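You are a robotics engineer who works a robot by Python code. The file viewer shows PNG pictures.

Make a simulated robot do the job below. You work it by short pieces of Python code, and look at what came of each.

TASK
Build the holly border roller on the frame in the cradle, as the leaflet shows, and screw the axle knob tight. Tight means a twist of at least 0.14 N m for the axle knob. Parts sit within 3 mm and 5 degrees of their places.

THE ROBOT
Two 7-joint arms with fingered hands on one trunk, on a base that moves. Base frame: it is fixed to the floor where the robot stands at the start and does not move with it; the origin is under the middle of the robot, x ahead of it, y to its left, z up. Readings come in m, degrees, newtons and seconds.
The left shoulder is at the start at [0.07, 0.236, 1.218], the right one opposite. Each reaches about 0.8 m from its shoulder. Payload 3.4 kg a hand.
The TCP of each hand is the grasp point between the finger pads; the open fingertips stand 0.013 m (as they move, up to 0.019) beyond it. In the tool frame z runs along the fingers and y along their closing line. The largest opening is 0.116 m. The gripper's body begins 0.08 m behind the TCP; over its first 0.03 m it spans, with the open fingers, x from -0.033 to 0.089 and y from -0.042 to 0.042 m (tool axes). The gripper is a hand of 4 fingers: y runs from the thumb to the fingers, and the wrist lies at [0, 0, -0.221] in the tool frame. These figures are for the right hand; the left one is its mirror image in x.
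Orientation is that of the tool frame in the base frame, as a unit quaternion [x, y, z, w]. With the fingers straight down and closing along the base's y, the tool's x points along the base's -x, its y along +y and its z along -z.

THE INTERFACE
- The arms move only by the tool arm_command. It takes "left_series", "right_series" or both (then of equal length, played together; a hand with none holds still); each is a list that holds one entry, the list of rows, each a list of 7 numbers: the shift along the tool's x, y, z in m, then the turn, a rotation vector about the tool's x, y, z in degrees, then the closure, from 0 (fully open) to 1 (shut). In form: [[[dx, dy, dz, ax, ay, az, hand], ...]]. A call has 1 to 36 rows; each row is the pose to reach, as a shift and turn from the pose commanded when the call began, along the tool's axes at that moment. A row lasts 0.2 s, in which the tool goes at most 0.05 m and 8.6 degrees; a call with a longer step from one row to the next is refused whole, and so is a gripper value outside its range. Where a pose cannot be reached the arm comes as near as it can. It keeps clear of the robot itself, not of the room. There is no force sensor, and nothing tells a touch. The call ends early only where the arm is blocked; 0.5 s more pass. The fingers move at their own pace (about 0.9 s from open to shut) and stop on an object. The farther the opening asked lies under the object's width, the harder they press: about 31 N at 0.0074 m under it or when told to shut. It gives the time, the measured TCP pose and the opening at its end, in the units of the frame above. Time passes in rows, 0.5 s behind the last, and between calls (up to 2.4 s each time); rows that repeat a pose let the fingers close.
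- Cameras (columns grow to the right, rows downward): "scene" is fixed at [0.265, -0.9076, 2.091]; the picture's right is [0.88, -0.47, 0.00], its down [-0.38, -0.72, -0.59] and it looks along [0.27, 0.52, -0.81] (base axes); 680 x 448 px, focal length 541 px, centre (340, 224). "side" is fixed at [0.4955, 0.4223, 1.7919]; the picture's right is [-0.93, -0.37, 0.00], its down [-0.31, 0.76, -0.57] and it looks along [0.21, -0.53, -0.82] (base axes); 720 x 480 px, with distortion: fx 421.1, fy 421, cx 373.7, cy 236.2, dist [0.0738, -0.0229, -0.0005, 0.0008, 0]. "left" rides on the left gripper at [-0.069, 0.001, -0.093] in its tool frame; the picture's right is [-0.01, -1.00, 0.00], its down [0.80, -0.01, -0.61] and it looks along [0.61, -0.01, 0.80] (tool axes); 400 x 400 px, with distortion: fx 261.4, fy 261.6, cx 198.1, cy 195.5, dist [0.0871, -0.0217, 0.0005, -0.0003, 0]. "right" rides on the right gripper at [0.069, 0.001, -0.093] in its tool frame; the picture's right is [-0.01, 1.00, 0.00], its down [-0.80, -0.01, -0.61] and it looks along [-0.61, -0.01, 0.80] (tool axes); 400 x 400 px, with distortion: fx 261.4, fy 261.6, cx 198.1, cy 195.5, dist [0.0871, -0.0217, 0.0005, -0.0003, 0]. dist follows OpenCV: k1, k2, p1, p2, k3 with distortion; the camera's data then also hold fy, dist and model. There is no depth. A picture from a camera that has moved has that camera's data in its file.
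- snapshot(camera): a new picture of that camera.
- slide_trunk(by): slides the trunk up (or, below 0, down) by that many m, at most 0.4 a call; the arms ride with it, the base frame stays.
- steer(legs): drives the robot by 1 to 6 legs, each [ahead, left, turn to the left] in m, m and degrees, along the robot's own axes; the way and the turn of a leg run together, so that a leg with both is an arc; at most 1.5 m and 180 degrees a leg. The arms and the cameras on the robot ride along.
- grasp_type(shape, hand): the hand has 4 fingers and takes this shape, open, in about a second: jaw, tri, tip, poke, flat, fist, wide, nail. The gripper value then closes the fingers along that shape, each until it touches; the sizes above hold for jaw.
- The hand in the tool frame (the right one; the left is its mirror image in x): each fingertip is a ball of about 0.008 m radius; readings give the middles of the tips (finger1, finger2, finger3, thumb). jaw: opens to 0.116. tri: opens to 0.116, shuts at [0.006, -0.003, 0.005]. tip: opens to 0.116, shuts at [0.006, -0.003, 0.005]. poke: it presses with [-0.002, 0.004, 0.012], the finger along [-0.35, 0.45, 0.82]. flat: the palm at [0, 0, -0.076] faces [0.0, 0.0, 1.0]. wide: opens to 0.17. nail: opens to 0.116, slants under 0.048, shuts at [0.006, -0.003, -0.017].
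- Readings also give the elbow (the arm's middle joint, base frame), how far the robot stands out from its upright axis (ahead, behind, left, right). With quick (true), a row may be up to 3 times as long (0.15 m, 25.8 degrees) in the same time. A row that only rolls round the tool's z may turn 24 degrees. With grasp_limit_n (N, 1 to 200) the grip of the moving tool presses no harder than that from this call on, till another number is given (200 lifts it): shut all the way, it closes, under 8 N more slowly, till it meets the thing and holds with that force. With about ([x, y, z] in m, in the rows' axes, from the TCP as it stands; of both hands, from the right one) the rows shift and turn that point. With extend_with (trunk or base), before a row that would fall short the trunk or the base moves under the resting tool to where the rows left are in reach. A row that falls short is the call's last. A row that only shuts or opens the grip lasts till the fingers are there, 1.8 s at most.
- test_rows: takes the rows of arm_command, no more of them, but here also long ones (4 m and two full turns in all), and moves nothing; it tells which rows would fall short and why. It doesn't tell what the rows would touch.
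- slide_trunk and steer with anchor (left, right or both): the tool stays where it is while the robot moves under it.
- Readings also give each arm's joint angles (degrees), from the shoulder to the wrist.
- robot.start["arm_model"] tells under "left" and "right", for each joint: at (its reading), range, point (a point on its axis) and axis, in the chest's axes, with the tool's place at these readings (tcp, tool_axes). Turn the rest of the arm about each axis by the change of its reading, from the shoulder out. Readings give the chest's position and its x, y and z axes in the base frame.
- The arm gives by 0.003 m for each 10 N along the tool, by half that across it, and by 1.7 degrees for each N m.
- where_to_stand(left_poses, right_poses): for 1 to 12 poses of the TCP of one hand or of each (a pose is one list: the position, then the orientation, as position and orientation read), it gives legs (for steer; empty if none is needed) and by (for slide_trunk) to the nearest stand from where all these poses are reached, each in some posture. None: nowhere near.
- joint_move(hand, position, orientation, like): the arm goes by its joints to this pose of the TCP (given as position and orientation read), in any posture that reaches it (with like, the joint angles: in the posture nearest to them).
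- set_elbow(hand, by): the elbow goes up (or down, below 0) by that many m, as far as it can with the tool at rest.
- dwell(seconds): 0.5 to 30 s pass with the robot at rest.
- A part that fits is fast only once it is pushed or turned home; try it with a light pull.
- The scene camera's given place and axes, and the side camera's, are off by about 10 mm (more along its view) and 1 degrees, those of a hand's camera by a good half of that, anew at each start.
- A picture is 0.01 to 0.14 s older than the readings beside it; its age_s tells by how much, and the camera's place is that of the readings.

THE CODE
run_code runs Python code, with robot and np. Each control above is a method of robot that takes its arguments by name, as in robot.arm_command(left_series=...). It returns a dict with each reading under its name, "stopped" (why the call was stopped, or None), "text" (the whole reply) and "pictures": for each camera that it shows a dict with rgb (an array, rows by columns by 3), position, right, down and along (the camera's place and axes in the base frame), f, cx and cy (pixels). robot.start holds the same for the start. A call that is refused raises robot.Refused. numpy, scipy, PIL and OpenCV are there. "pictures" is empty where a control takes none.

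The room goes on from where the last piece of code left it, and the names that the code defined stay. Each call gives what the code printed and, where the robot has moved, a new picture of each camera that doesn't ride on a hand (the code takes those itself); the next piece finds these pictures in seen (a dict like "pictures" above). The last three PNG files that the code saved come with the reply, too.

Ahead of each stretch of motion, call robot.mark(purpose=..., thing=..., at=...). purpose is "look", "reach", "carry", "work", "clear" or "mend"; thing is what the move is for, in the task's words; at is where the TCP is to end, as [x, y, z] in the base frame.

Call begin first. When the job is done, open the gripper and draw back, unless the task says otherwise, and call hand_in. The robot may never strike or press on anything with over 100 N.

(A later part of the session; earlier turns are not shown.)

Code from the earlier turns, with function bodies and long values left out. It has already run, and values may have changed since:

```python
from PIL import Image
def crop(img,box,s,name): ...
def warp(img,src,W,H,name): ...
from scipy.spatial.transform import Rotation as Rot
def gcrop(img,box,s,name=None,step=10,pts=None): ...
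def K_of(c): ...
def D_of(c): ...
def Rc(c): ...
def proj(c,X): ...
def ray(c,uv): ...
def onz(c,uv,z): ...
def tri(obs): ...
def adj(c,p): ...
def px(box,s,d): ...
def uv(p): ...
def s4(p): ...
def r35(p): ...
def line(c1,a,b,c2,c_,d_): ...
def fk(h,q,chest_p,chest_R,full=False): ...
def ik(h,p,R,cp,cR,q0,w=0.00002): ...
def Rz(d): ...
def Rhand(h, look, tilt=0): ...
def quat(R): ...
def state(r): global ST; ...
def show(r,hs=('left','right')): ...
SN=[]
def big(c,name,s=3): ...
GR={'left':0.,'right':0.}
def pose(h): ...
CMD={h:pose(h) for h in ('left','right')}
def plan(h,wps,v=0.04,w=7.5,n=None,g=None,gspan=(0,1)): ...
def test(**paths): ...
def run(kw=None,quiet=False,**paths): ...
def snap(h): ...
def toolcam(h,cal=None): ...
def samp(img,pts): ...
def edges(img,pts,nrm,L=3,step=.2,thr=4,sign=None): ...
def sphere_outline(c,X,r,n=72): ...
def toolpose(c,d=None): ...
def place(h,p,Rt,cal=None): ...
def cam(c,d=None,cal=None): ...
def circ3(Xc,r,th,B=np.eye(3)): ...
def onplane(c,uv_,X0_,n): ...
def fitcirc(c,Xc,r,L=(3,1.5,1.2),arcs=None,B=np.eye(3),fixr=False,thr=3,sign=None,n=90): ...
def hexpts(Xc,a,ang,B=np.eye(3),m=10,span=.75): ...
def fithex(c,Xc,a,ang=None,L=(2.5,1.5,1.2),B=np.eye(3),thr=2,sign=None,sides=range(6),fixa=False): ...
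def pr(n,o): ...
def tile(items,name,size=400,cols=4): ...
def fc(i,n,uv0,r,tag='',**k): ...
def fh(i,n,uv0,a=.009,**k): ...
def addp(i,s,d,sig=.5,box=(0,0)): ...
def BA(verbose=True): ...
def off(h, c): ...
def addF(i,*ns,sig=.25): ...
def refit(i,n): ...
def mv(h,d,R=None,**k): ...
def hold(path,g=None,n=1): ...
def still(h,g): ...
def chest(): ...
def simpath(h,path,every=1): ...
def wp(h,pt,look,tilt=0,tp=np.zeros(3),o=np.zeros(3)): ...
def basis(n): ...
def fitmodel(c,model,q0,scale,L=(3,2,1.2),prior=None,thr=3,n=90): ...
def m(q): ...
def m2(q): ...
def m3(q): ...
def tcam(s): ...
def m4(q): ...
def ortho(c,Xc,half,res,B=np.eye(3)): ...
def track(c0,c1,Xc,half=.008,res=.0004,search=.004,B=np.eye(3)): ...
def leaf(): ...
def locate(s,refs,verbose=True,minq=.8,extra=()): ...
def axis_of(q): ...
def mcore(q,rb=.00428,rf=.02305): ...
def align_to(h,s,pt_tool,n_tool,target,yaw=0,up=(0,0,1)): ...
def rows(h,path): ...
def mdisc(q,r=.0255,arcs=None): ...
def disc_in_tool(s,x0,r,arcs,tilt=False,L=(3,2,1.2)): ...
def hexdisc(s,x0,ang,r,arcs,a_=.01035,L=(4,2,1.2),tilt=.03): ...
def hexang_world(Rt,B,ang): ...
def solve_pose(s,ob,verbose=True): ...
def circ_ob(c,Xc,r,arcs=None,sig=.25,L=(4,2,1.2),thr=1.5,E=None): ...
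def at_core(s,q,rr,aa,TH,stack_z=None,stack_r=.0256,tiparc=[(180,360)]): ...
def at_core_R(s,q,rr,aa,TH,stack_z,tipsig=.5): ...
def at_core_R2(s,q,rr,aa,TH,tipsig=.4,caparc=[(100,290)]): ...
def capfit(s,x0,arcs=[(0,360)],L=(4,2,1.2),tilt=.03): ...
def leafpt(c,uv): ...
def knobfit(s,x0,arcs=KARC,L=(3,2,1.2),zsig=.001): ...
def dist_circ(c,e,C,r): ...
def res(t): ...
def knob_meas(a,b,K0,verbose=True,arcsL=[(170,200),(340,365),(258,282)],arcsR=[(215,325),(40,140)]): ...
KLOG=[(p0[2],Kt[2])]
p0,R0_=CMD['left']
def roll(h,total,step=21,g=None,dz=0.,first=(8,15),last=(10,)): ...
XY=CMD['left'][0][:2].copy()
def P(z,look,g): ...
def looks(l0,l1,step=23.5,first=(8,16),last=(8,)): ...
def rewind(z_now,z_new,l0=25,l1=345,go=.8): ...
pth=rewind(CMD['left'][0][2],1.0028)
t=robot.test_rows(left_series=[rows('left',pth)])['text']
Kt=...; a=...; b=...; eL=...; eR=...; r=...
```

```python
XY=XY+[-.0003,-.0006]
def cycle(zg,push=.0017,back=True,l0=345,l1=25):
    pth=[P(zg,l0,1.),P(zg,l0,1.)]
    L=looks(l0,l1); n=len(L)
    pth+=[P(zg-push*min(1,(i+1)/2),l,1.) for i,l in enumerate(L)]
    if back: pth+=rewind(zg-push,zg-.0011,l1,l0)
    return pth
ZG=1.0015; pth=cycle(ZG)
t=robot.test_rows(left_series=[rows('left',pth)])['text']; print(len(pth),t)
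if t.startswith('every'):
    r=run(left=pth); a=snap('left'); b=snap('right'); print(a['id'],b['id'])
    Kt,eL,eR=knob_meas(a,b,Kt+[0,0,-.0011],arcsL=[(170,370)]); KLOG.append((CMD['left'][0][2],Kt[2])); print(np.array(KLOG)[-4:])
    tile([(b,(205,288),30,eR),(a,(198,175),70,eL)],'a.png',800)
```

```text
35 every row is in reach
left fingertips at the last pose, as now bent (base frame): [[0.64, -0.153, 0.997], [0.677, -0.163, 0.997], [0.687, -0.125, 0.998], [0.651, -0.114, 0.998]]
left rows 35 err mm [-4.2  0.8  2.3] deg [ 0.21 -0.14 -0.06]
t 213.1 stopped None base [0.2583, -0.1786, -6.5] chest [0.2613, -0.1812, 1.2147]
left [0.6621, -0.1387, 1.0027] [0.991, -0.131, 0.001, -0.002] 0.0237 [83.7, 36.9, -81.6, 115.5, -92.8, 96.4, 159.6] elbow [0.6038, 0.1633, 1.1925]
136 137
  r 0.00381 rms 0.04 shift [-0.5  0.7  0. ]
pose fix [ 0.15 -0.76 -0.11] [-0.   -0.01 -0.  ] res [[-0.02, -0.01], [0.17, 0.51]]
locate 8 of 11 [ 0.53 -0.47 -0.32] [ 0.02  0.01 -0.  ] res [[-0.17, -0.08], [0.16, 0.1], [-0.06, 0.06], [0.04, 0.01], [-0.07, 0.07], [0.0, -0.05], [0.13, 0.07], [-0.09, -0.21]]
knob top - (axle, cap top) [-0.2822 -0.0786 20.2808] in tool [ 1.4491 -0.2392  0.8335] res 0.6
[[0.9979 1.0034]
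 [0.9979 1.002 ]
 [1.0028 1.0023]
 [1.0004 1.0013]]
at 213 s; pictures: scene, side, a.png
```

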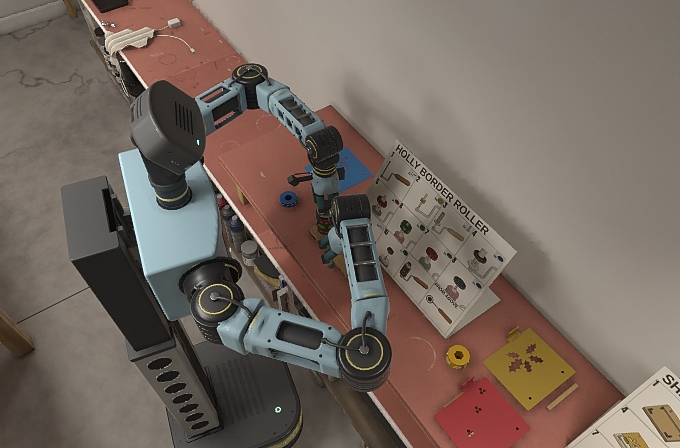

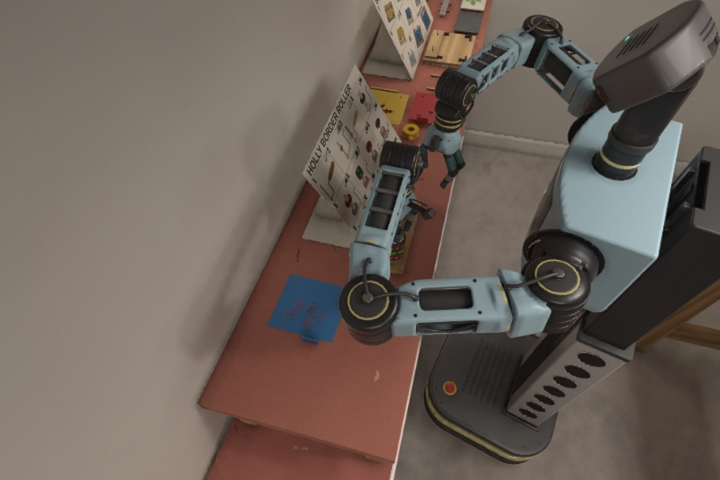

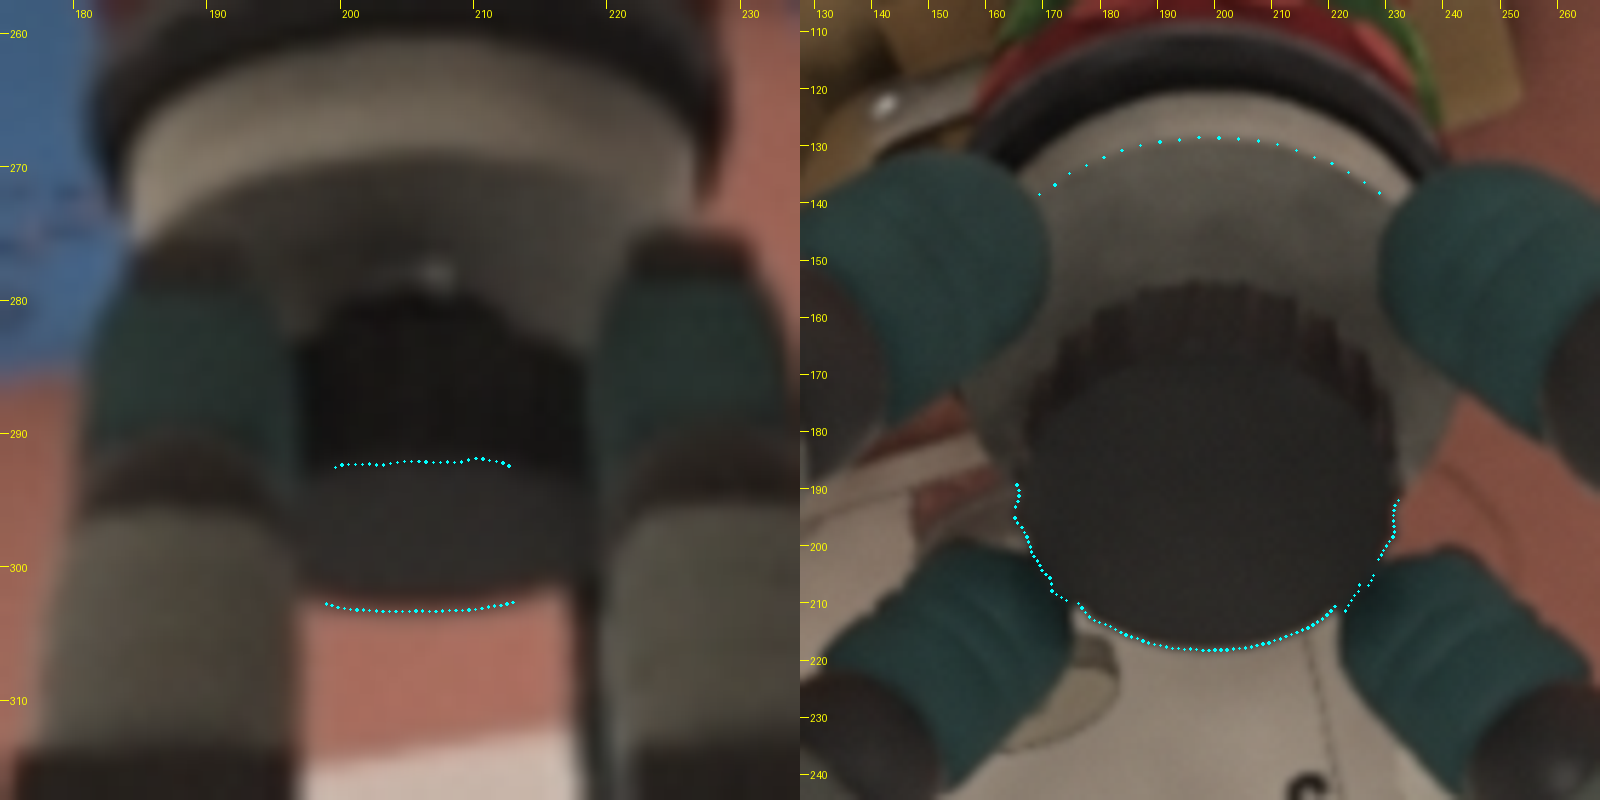

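```python
XY=XY+[.0006,0]; its=[]
for k in range(3):
    ZG=CMD['left'][0][2]; zprev=Kt[2]
    r=run(left=cycle(ZG)); a=snap('left'); b=snap('right')
    Kt,eL,eR=knob_meas(a,b,Kt+[0,0,-.0011],arcsL=[(170,370)]); KLOG.append((CMD['left'][0][2],Kt[2]))
    its+=[(b,(205,285),30,eR),(a,(198,175),70,eL)]
    print('descent mm',(zprev-Kt[2])*1e3)
    p,Rt=toolpose(a); kt=Rt.T@(Kt-p)
    if r['stopped'] or not .0007<zprev-Kt[2]<.0015 or np.linalg.norm(kt[:2])>.0025: break
tile(its,'a.png',600,2)
```

```text
left rows 35 err mm [-2.6  1.2  0.7] deg [ 0.11 -0.01  0.05]
t 222.2 stopped None base [0.2583, -0.1786, -6.5] chest [0.2613, -0.1818, 1.2201]
left [0.6643, -0.1383, 1.0] [0.991, -0.13, 0.0, -0.001] 0.0238 [81.7, 37.0, -80.9, 115.2, -94.2, 96.5, 159.0] elbow [0.6028, 0.1597, 1.1928]
  r 0.00376 rms 0.06 shift [-0.9  0.4  0. ]
pose fix [ 0.42 -0.6   0.  ] [ 0.   -0.01 -0.  ] res [[-0.02, -0.01], [0.29, 0.59]]
locate 8 of 11 [ 0.6  -0.44 -0.44] [ 0.02  0.01 -0.  ] res [[-0.11, -0.07], [0.06, 0.07], [-0.03, 0.12], [0.08, 0.05], [-0.11, -0.13], [0.01, -0.03], [0.09, 0.1], [-0.07, -0.13]]
knob top - (axle, cap top) [-0.4852 -0.1205 19.1492] in tool [-0.4218  0.9843 -0.2831] res 0.63
descent mm 1.1316910500609456
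left rows 35 err mm [-2.6  2.   2.3] deg [ 0.24  0.08 -0.06]
t 231.0 stopped None base [0.2583, -0.1786, -6.5] chest [0.2614, -0.1814, 1.2158]
left [0.6643, -0.1375, 1.0005] [0.991, -0.131, -0.001, -0.002] 0.0225 [83.4, 36.9, -81.9, 115.1, -93.1, 96.1, 159.2] elbow [0.604, 0.16, 1.1923]
  r 0.00379 rms 0.05 shift [-0.3  0.9  0. ]
pose fix [-0.11 -1.12 -0.28] [ 0.   -0.01 -0.  ] res [[-0.04, -0.03], [0.43, 0.63]]
locate 8 of 11 [ 0.57 -0.41 -0.3 ] [0.02 0.01 0.01] res [[-0.16, -0.06], [0.17, 0.06], [-0.07, 0.05], [0.06, 0.03], [-0.06, 0.06], [-0.01, -0.07], [0.11, 0.1], [-0.07, -0.19]]
knob top - (axle, cap top) [-0.4039 -0.0734 18.1652] in tool [0.063  0.528  0.1443] res 0.5
descent mm 0.9839195207425044
left rows 35 err mm [-2.3  2.   1.6] deg [ 0.    0.   -0.06]
t 239.6 stopped None base [0.2583, -0.1786, -6.5] chest [0.2619, -0.1817, 1.2141]
left [0.6646, -0.1375, 0.9987] [0.991, -0.131, 0.0, 0.0] 0.0233 [83.7, 37.1, -82.1, 115.3, -92.8, 95.7, 159.3] elbow [0.602, 0.1632, 1.1898]
  r 0.00371 rms 0.06 shift [-0.5  1.7  0. ]
pose fix [ 0.46 -0.29 -0.21] [-0.02 -0.01  0.  ] res [[0.03, -0.01], [-1.74, 0.6]]
locate 8 of 11 [ 0.59 -0.44 -0.42] [ 0.02 -0.   -0.  ] res [[-0.12, -0.08], [0.03, -0.07], [0.04, 0.12], [-0.08, 0.04], [-0.03, 0.08], [0.04, -0.04], [0.09, 0.09], [-0.06, -0.14]]
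knob top - (axle, cap top) [ 0.1435  1.2446 15.5408] in tool [0.3764 0.7225 1.1361] res 1.34
descent mm 2.624426144178904
at 240 s; pictures: scene, side, a.png
```

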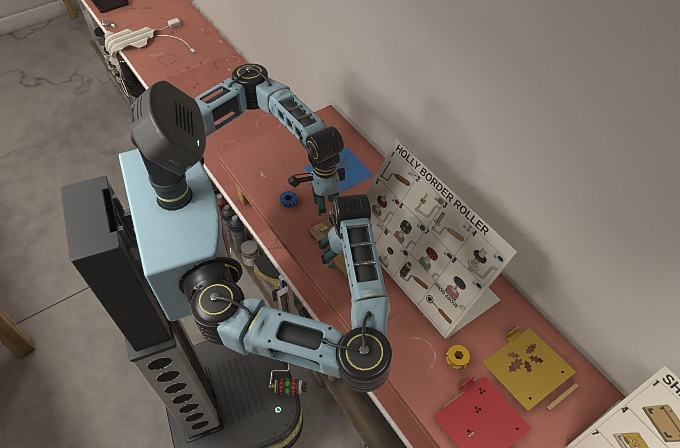

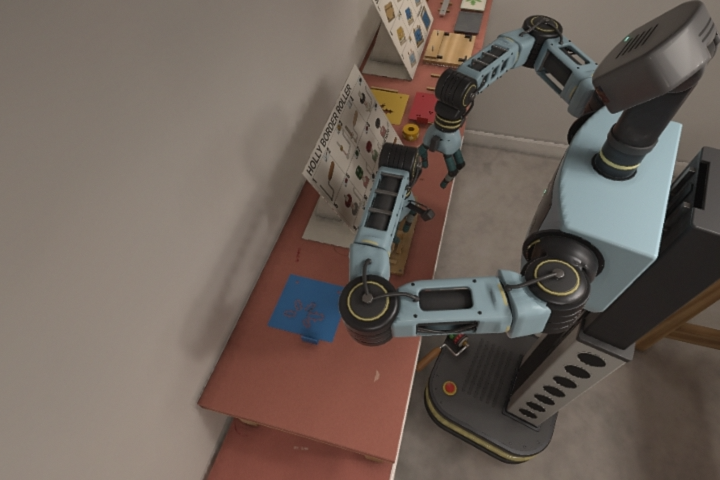

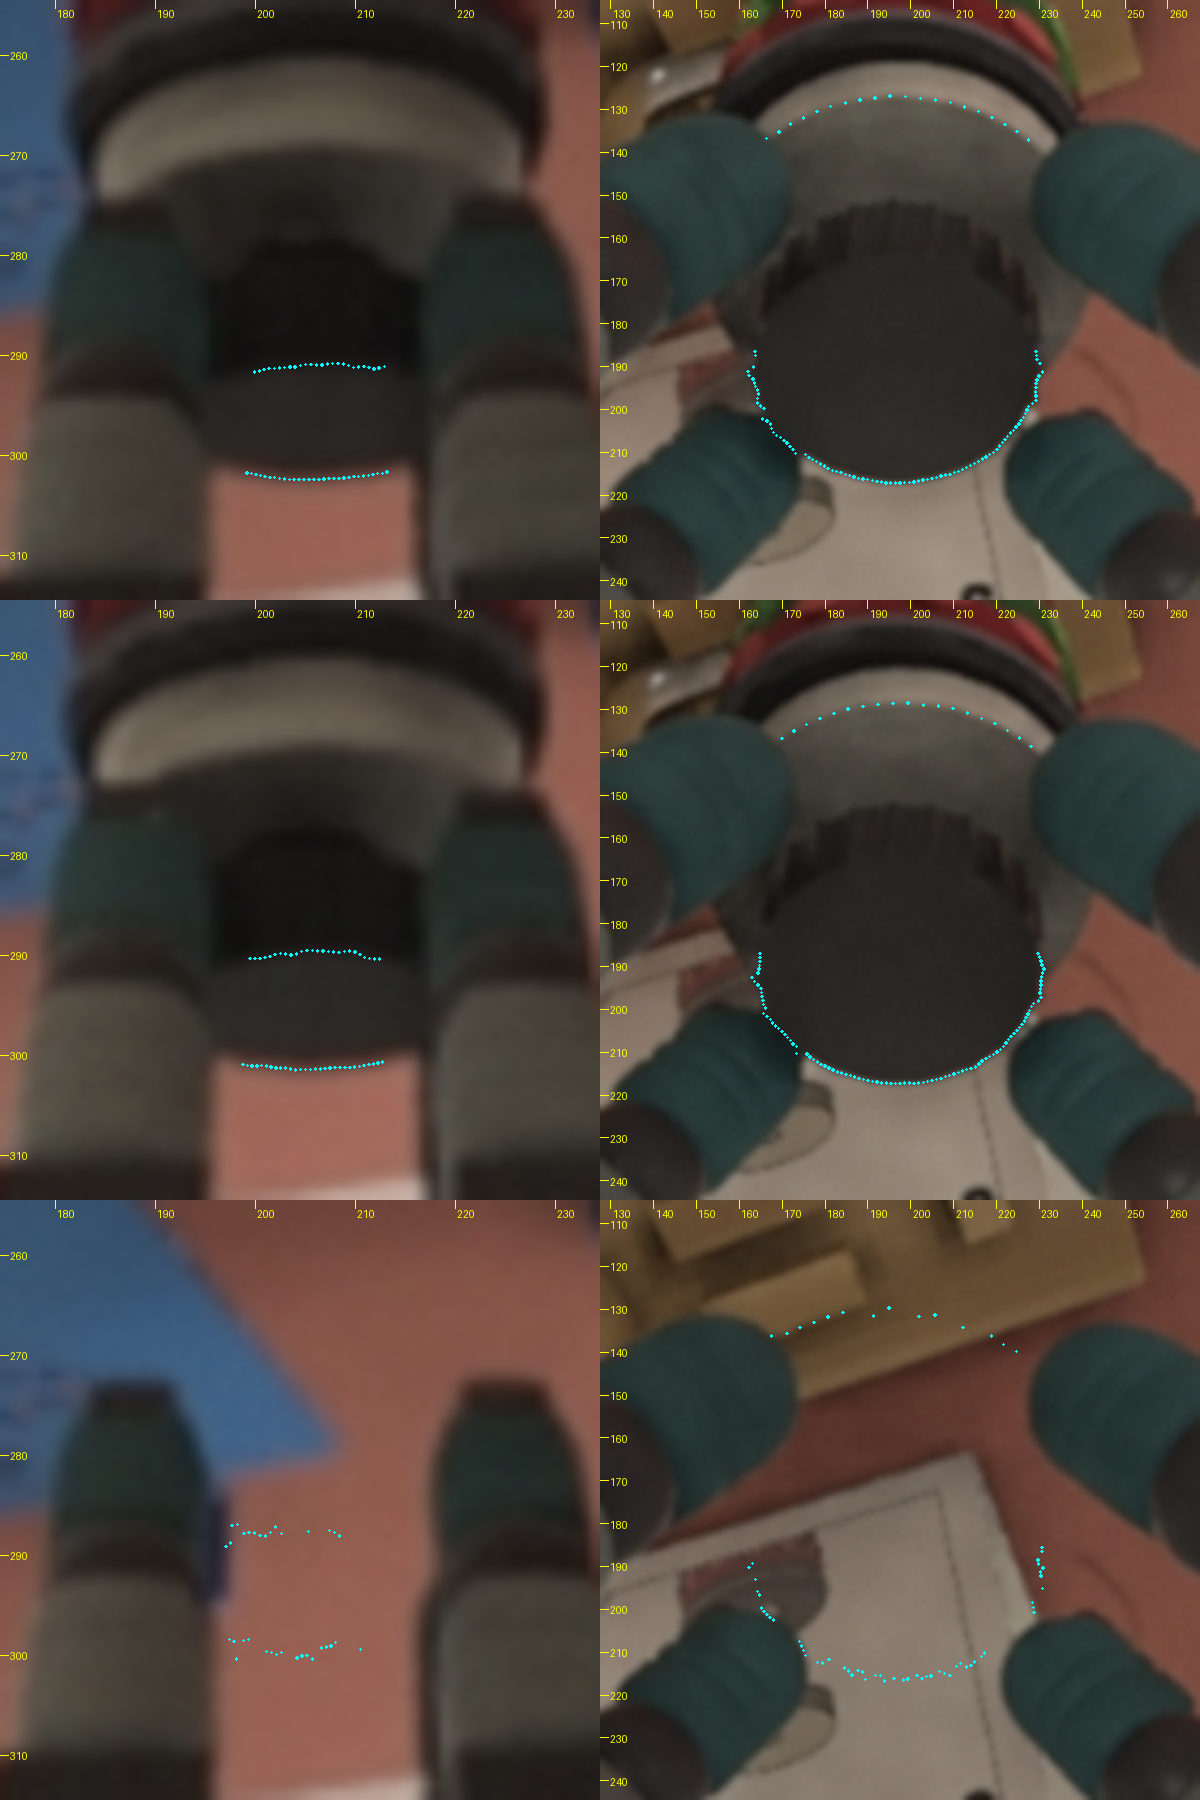

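```python
sc=snap('scene'); si=snap('side'); print(sc['id'],si['id'])
tile([(sc,(280,380),60,None),(si,(455,350),60,None)],'a.png',900)
big(a,'b.png',2.5); big(b,'c.png',2.5)
print(r['text'])
```

```text
144 145
t: 239.6
left_position: [0.6646, -0.1375, 0.9987]
left_orientation: [0.991, -0.131, 0.0, 0.0]
left_grip_width: 0.0233
left_shape: jaw
left_fingertips: [[-0.0189, 0.0196, 0.0051], [0.0191, 0.0192, 0.0051], [0.0183, -0.0197, 0.0049], [-0.0183, -0.0189, 0.0044]]
left_joint angles: [83.7, 37.1, -82.1, 115.3, -92.8, 95.7, 159.3]
left_elbow: [0.602, 0.1632, 1.1898]
right_position: [0.6241, -0.3161, 1.0297]
right_orientation: [-0.606, 0.791, 0.054, 0.069]
right_grip_width: 0.0578
right_shape: jaw
right_fingertips: [[0.0189, 0.0377, 0.004], [-0.0189, 0.0376, 0.0053], [-0.0194, -0.0372, 0.0055], [0.0192, -0.0368, 0.0038]]
right_joint angles: [91.7, 47.7, -85.0, 124.6, -84.8, 84.4, 85.6]
right_elbow: [0.4836, -0.6261, 1.2234]
left joints allow a turn about the tool's z of: [330.0, -10.0]
trunk travel left (down, up): [-0.722, 0.218]
robot x, y, heading: [0.2583, -0.1786, -6.5]
stands out: [0.448, 0.263, 0.441, 0.482]
chest position: [0.2619, -0.1817, 1.2141]
chest axes: [[0.9935, -0.1138, -0.0029], [0.1138, 0.9935, 0.0002], [0.0028, -0.0006, 1.0]]
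at 240 s; pictures: a.png, b.png, c.png
```

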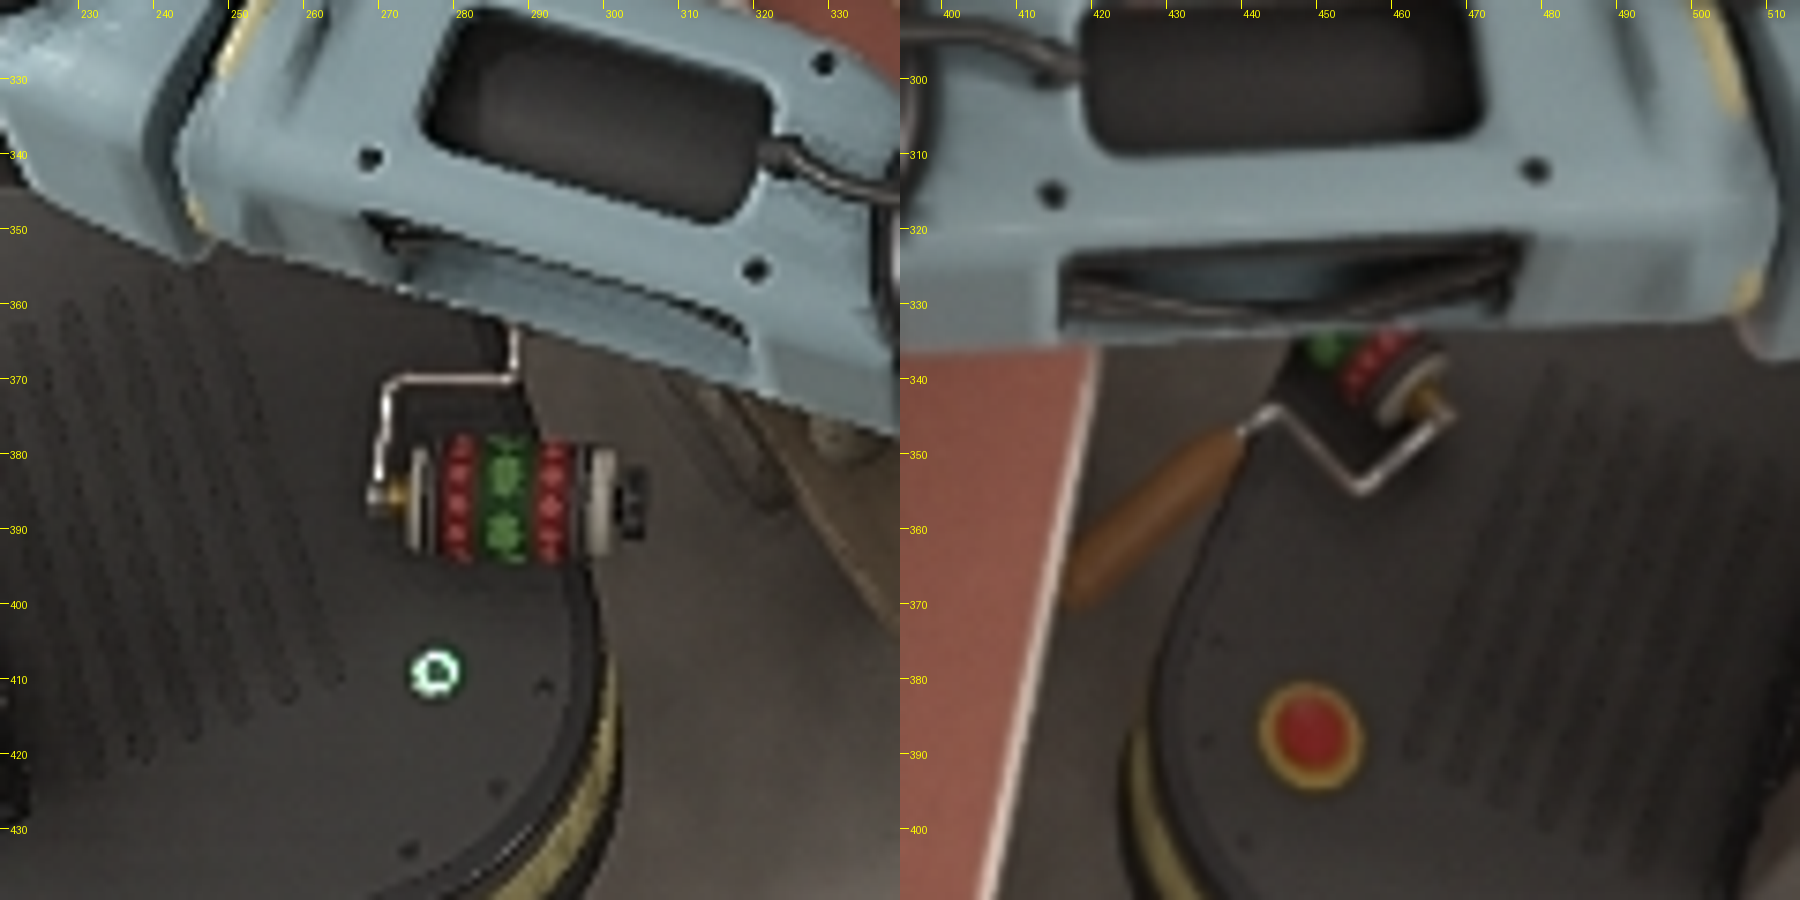

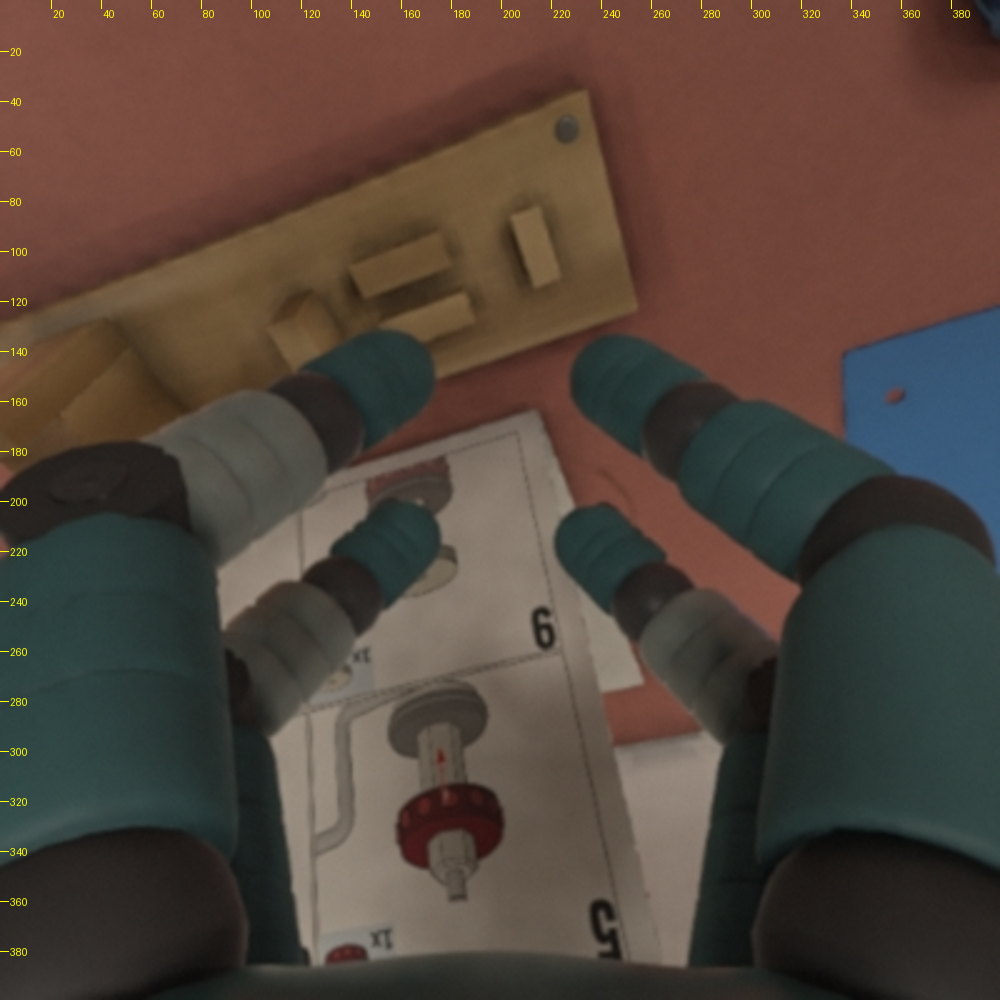

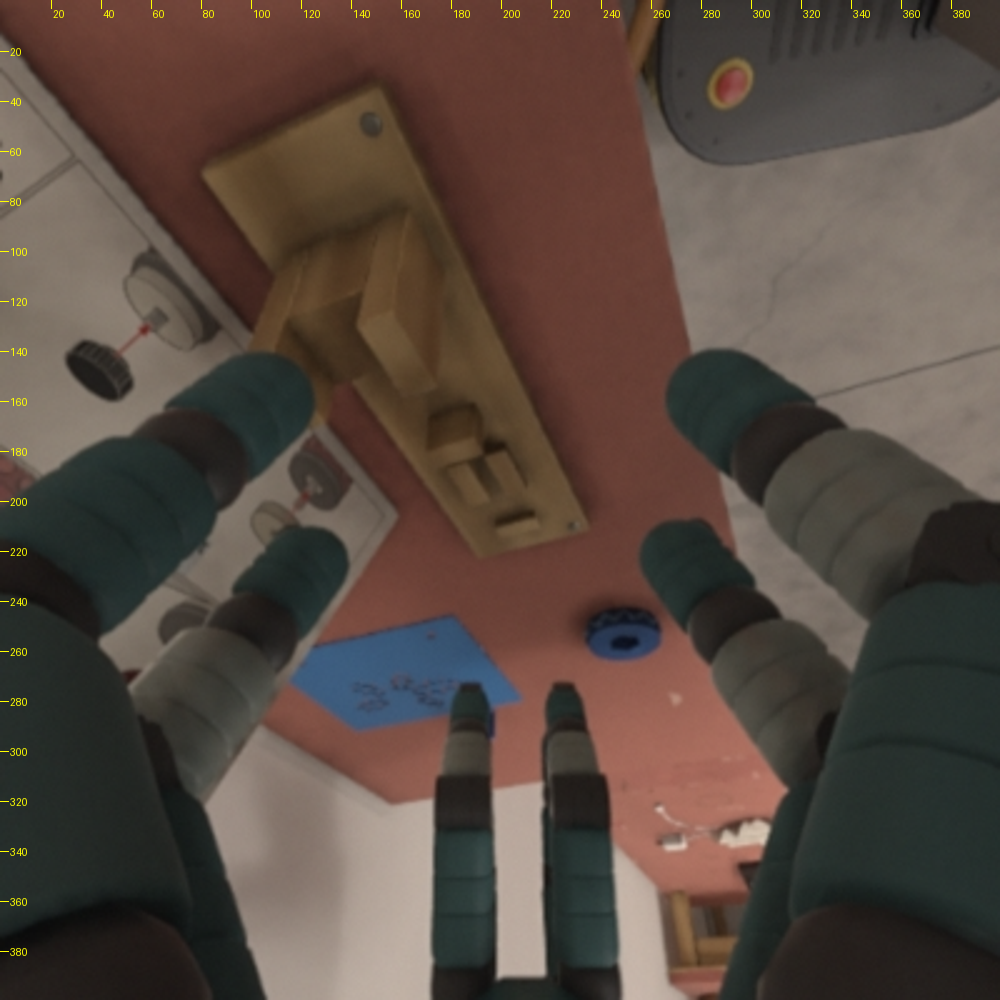

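```python
cs,cd=cam(sc),cam(si)
for n,(u1,u2) in dict(A=((269.3,385.6),(467.6,345.0)),B=((271.3,370.5),(455.8,354.6)),C=((288.1,370.0),(444.2,344.0)),green=((287,386),(449,330.5))).items():
    print(n,tri([(cs,u1),(cd,u2)]))
print(robot.start.keys()); print(robot.start['arm_model']['left'])
tile([(SN[143],(265,30),35,None)],'a.png',700)
big(sc,'b.png',2.5); big(si,'c.png',2.5)
```

```text
A [ 0.385  -0.2393  0.2705]
B [ 0.4151 -0.1906  0.2633]
C [ 0.4668 -0.2156  0.2603]
green [ 0.4512 -0.2695  0.2658]
dict_keys(['stopped', 'text', 't', 'left_position', 'left_orientation', 'left_grip_width', 'left_shape', 'left_fingertips', 'left_joint angles', 'left_elbow', 'right_position', 'right_orientation', 'right_grip_width', 'right_shape', 'right_fingertips', 'right_joint angles', 'right_elbow', 'trunk travel left (down, up)', 'robot x, y, heading', 'stands out', 'chest position', 'chest axes', 'pictures', 'arm_model'])
{'at': [103.89, 27.76, -75.0, 85.71, -78.57, 111.94, -28.19], 'range': [[-66.0, 170.0], [-23.0, 147.0], [-147.0, 147.0], [2.0, 144.0], [-164.0, 164.0], [-115.0, 115.0], [-172.0, 172.0]], 'point': [[0.067, 0.1695, 0.0002], [0.067, 0.2364, 0.0002], [0.1374, 0.2746, 0.0178], [0.3125, 0.3393, 0.0692], [0.3787, 0.275, 0.111], [0.4688, 0.1063, 0.1885], [0.469, 0.1063, 0.1335]], 'axis': [[0.0, -1.0, 0.0003], [-0.2425, 0.0003, 0.9702], [-0.8585, -0.4658, -0.2144], [0.3511, -0.2293, -0.9078], [-0.4368, 0.8175, -0.3754], [0.8813, 0.4725, 0.0033], [-0.0038, 0.0002, 1.0]], 'slides': [False, False, False, False, False, False, False], 'tcp': [0.4697, 0.1063, -0.0329], 'tool_axes': [[-1.0, -0.0001, -0.0038], [-0.0001, 1.0, -0.0002], [0.0038, -0.0002, -1.0]]}
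at 240 s; pictures: a.png, b.png, c.png
```

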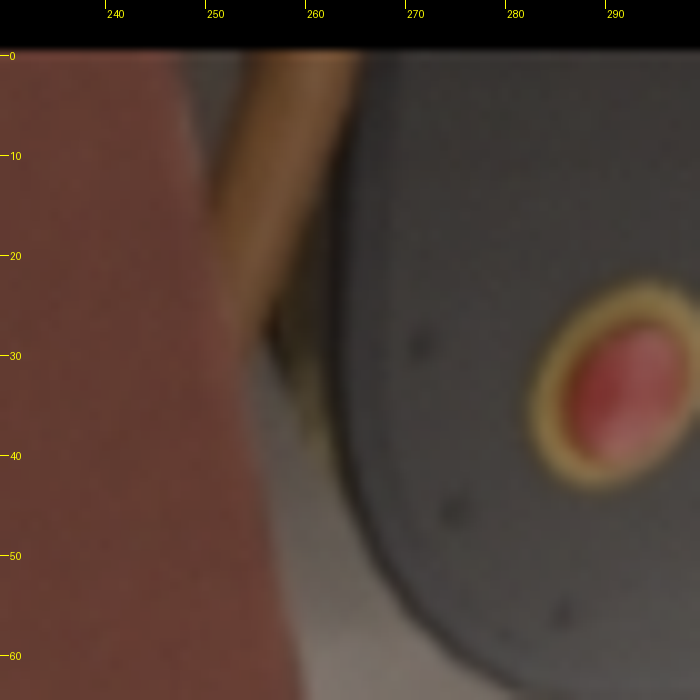

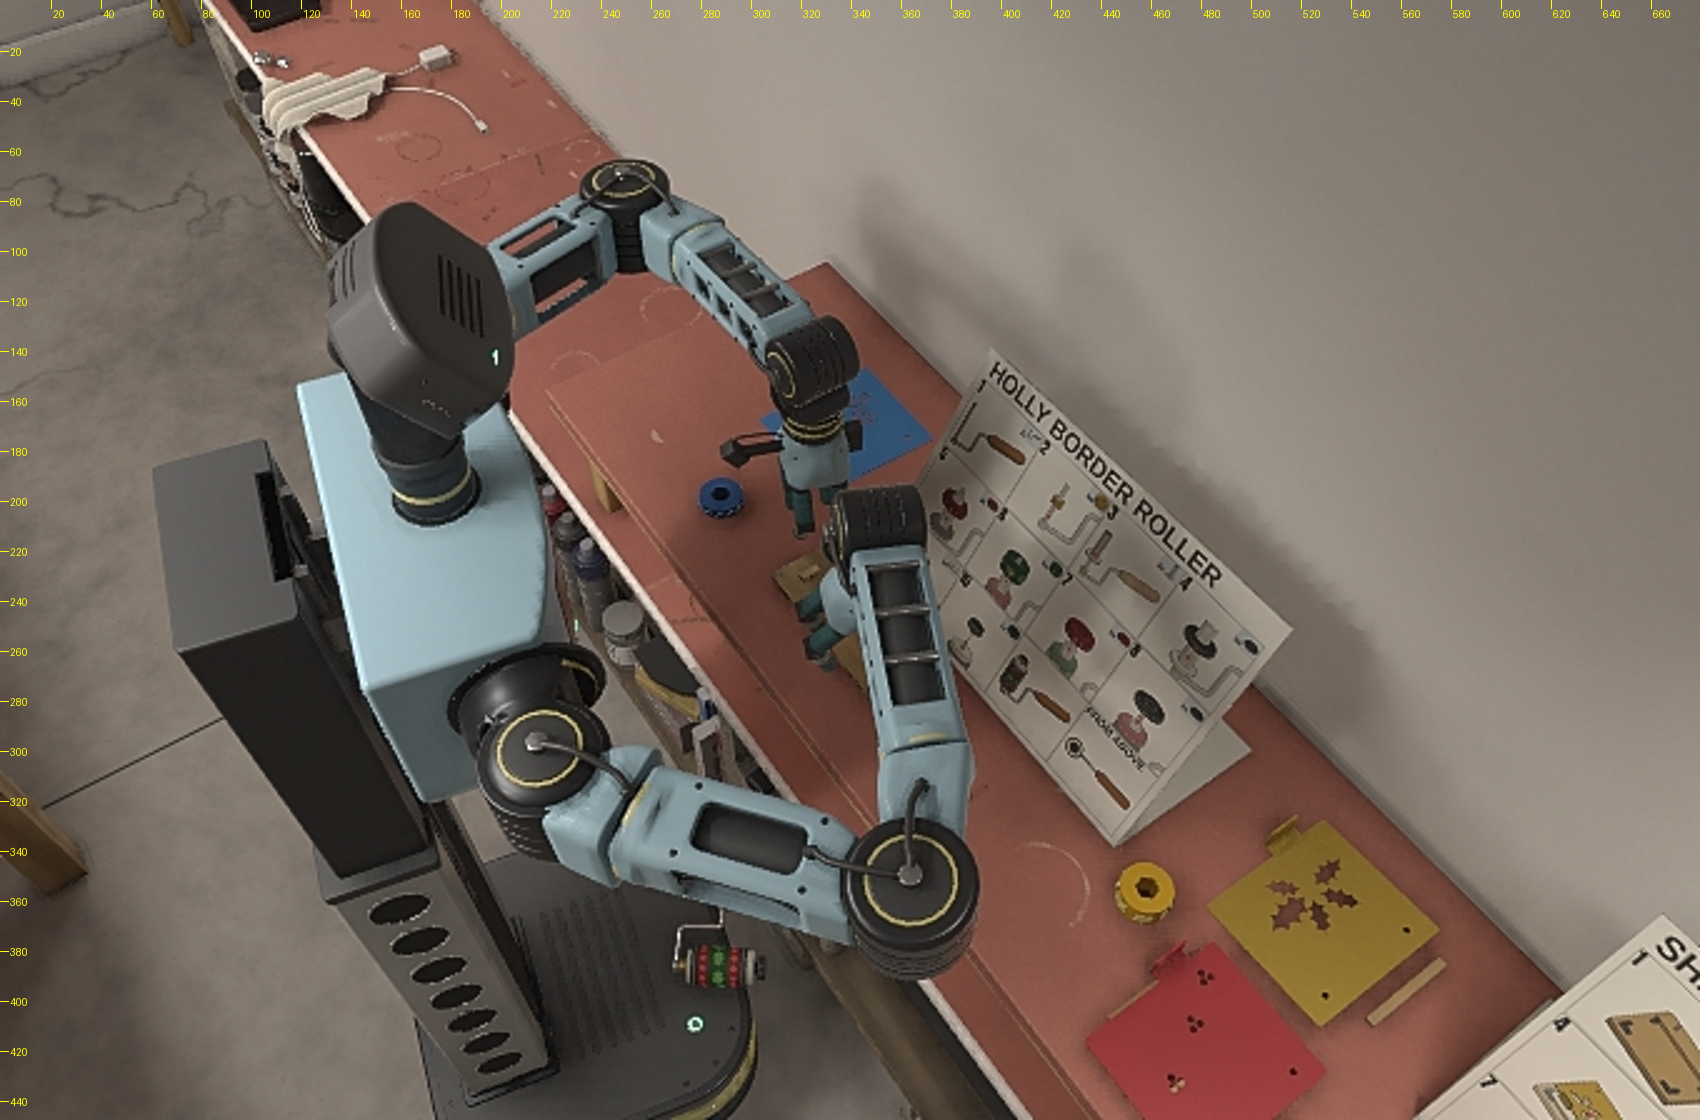

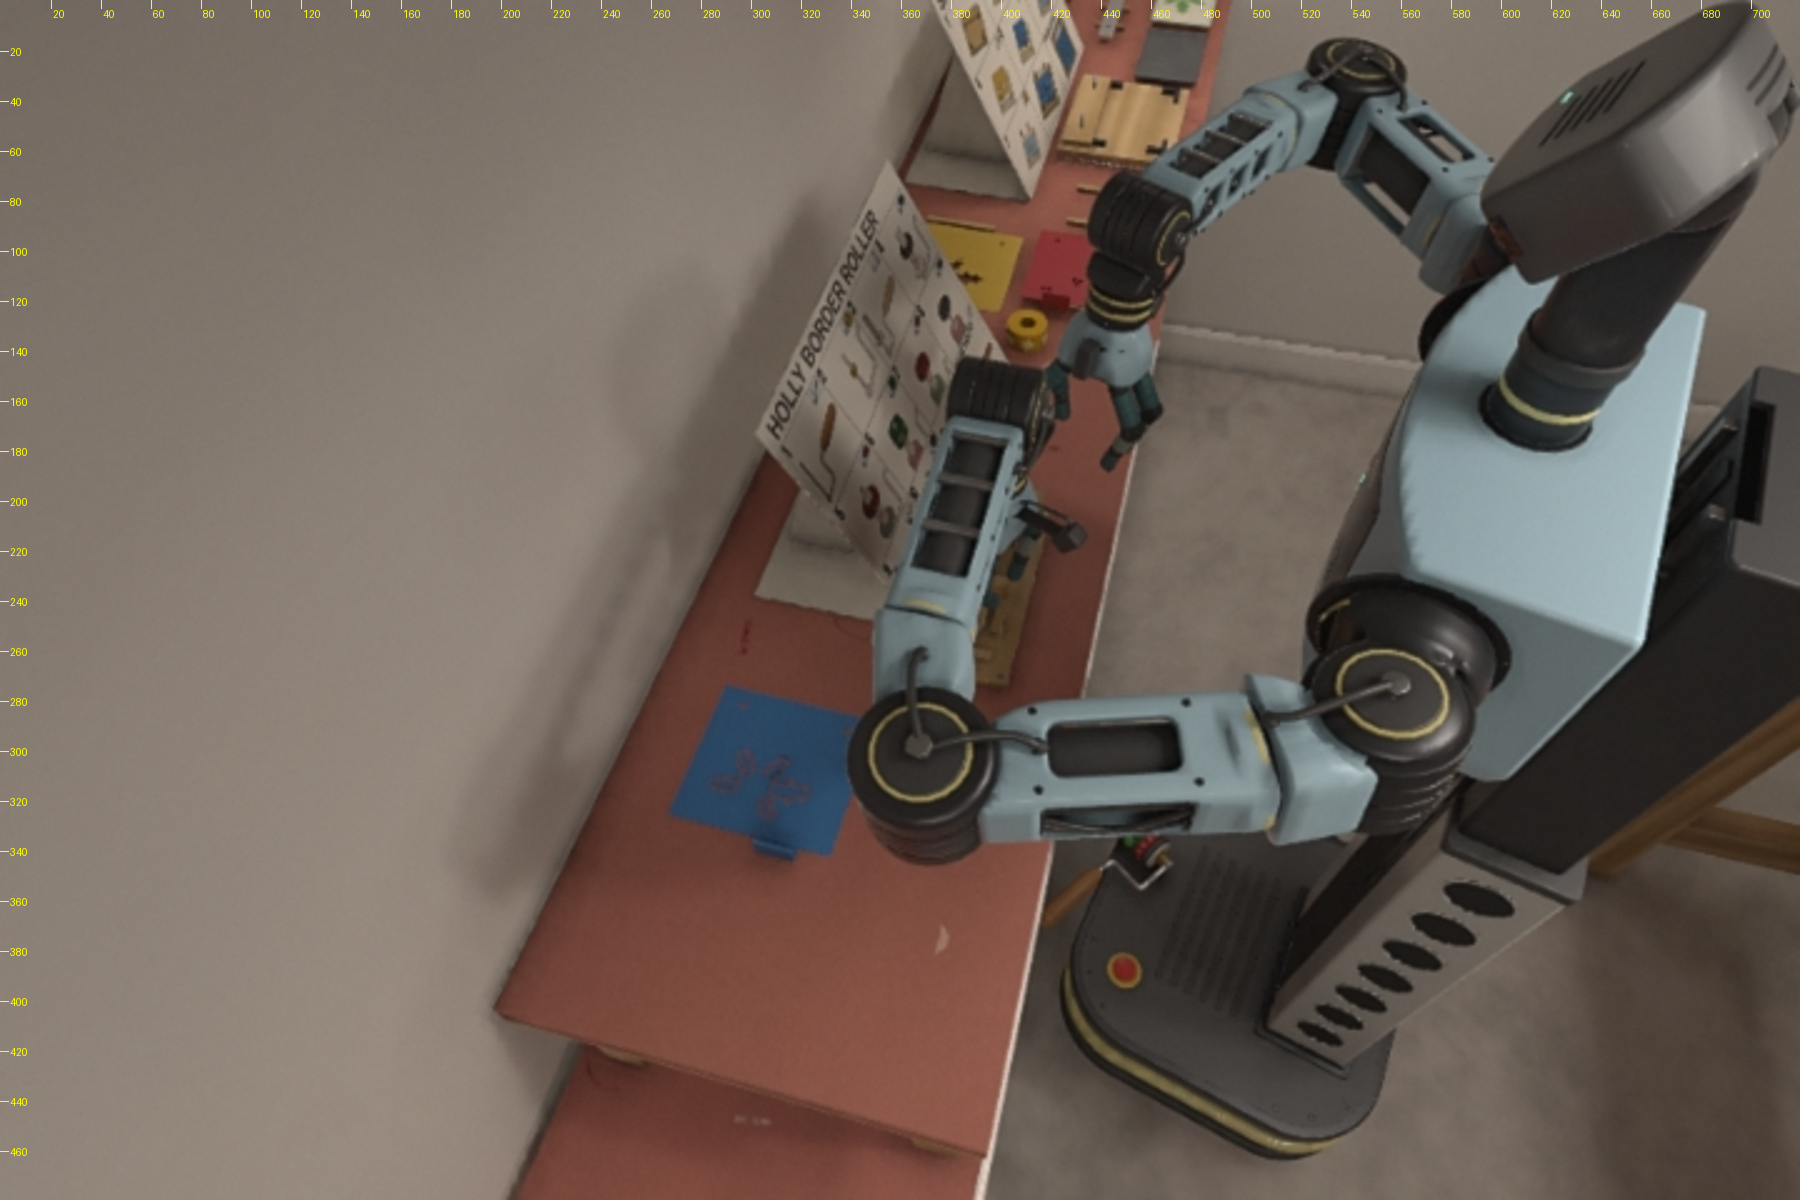

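```python
print([(k,s['h']) for k,s in enumerate(SN) if s['h'] in('scene','side')])
st=robot.start['pictures']
tile([(st['scene'],(290,320),125,None),(sc,(290,320),125,None)],'a.png',900)
Image.fromarray(np.vstack([np.array(Image.fromarray(st['scene']['rgb']).resize((1020,672),Image.LANCZOS)),np.array(Image.fromarray(st['side']['rgb']).resize((1020,680),Image.LANCZOS))])).save('b.png')
cs,cd=cam(sc),cam(si); cb=cam(SN[143])
print('estop',tri([(cd,(449.5,387.5)),(cb,(291.5,33))]))
for uv in [(287.5,363),(291,378),(297,395),(299.5,408),(297,422),(288,437)]: print('deck edge scene',uv,onz(cs,[uv],.243)[0].round(3))
for uv in [(447,335),(440,350),(433,366),(428,385),(430,402)]: print('deck edge side',uv,onz(cd,[uv],.243)[0].round(3))
for uv in [(439,347.5),(428,357),(417,367)]: print('handle',uv,onz(cd,[uv],.255)[0].round(3),onz(cd,[uv],.24)[0].round(3))
print('handle tri',tri([(cd,(421,363.5)),(cb,(255,20))]))
```

```text
[(6, 'scene'), (7, 'side'), (144, 'scene'), (145, 'side')]
estop [ 0.406  -0.0751  0.2409]
deck edge scene (287.5, 363) [ 0.479 -0.185  0.243]
deck edge scene (291, 378) [ 0.466 -0.24   0.243]
deck edge scene (297, 395) [ 0.458 -0.305  0.243]
deck edge scene (299.5, 408) [ 0.446 -0.349  0.243]
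deck edge scene (297, 422) [ 0.418 -0.387  0.243]
deck edge scene (288, 437) [ 0.371 -0.417  0.243]
deck edge side (447, 335) [ 0.465 -0.261  0.243]
deck edge side (440, 350) [ 0.474 -0.194  0.243]
deck edge side (433, 366) [ 0.482 -0.127  0.243]
deck edge side (428, 385) [ 0.48  -0.055  0.243]
deck edge side (430, 402) [ 0.457 -0.002  0.243]
handle (439, 347.5) [ 0.48  -0.197  0.255] [ 0.48  -0.203  0.24 ]
handle (428, 357) [ 0.508 -0.148  0.255] [ 0.509 -0.153  0.24 ]
handle (417, 367) [ 0.535 -0.098  0.255] [ 0.536 -0.103  0.24 ]
handle tri [ 0.5136 -0.1289  0.2236]
at 240 s; pictures: a.png, b.png
```

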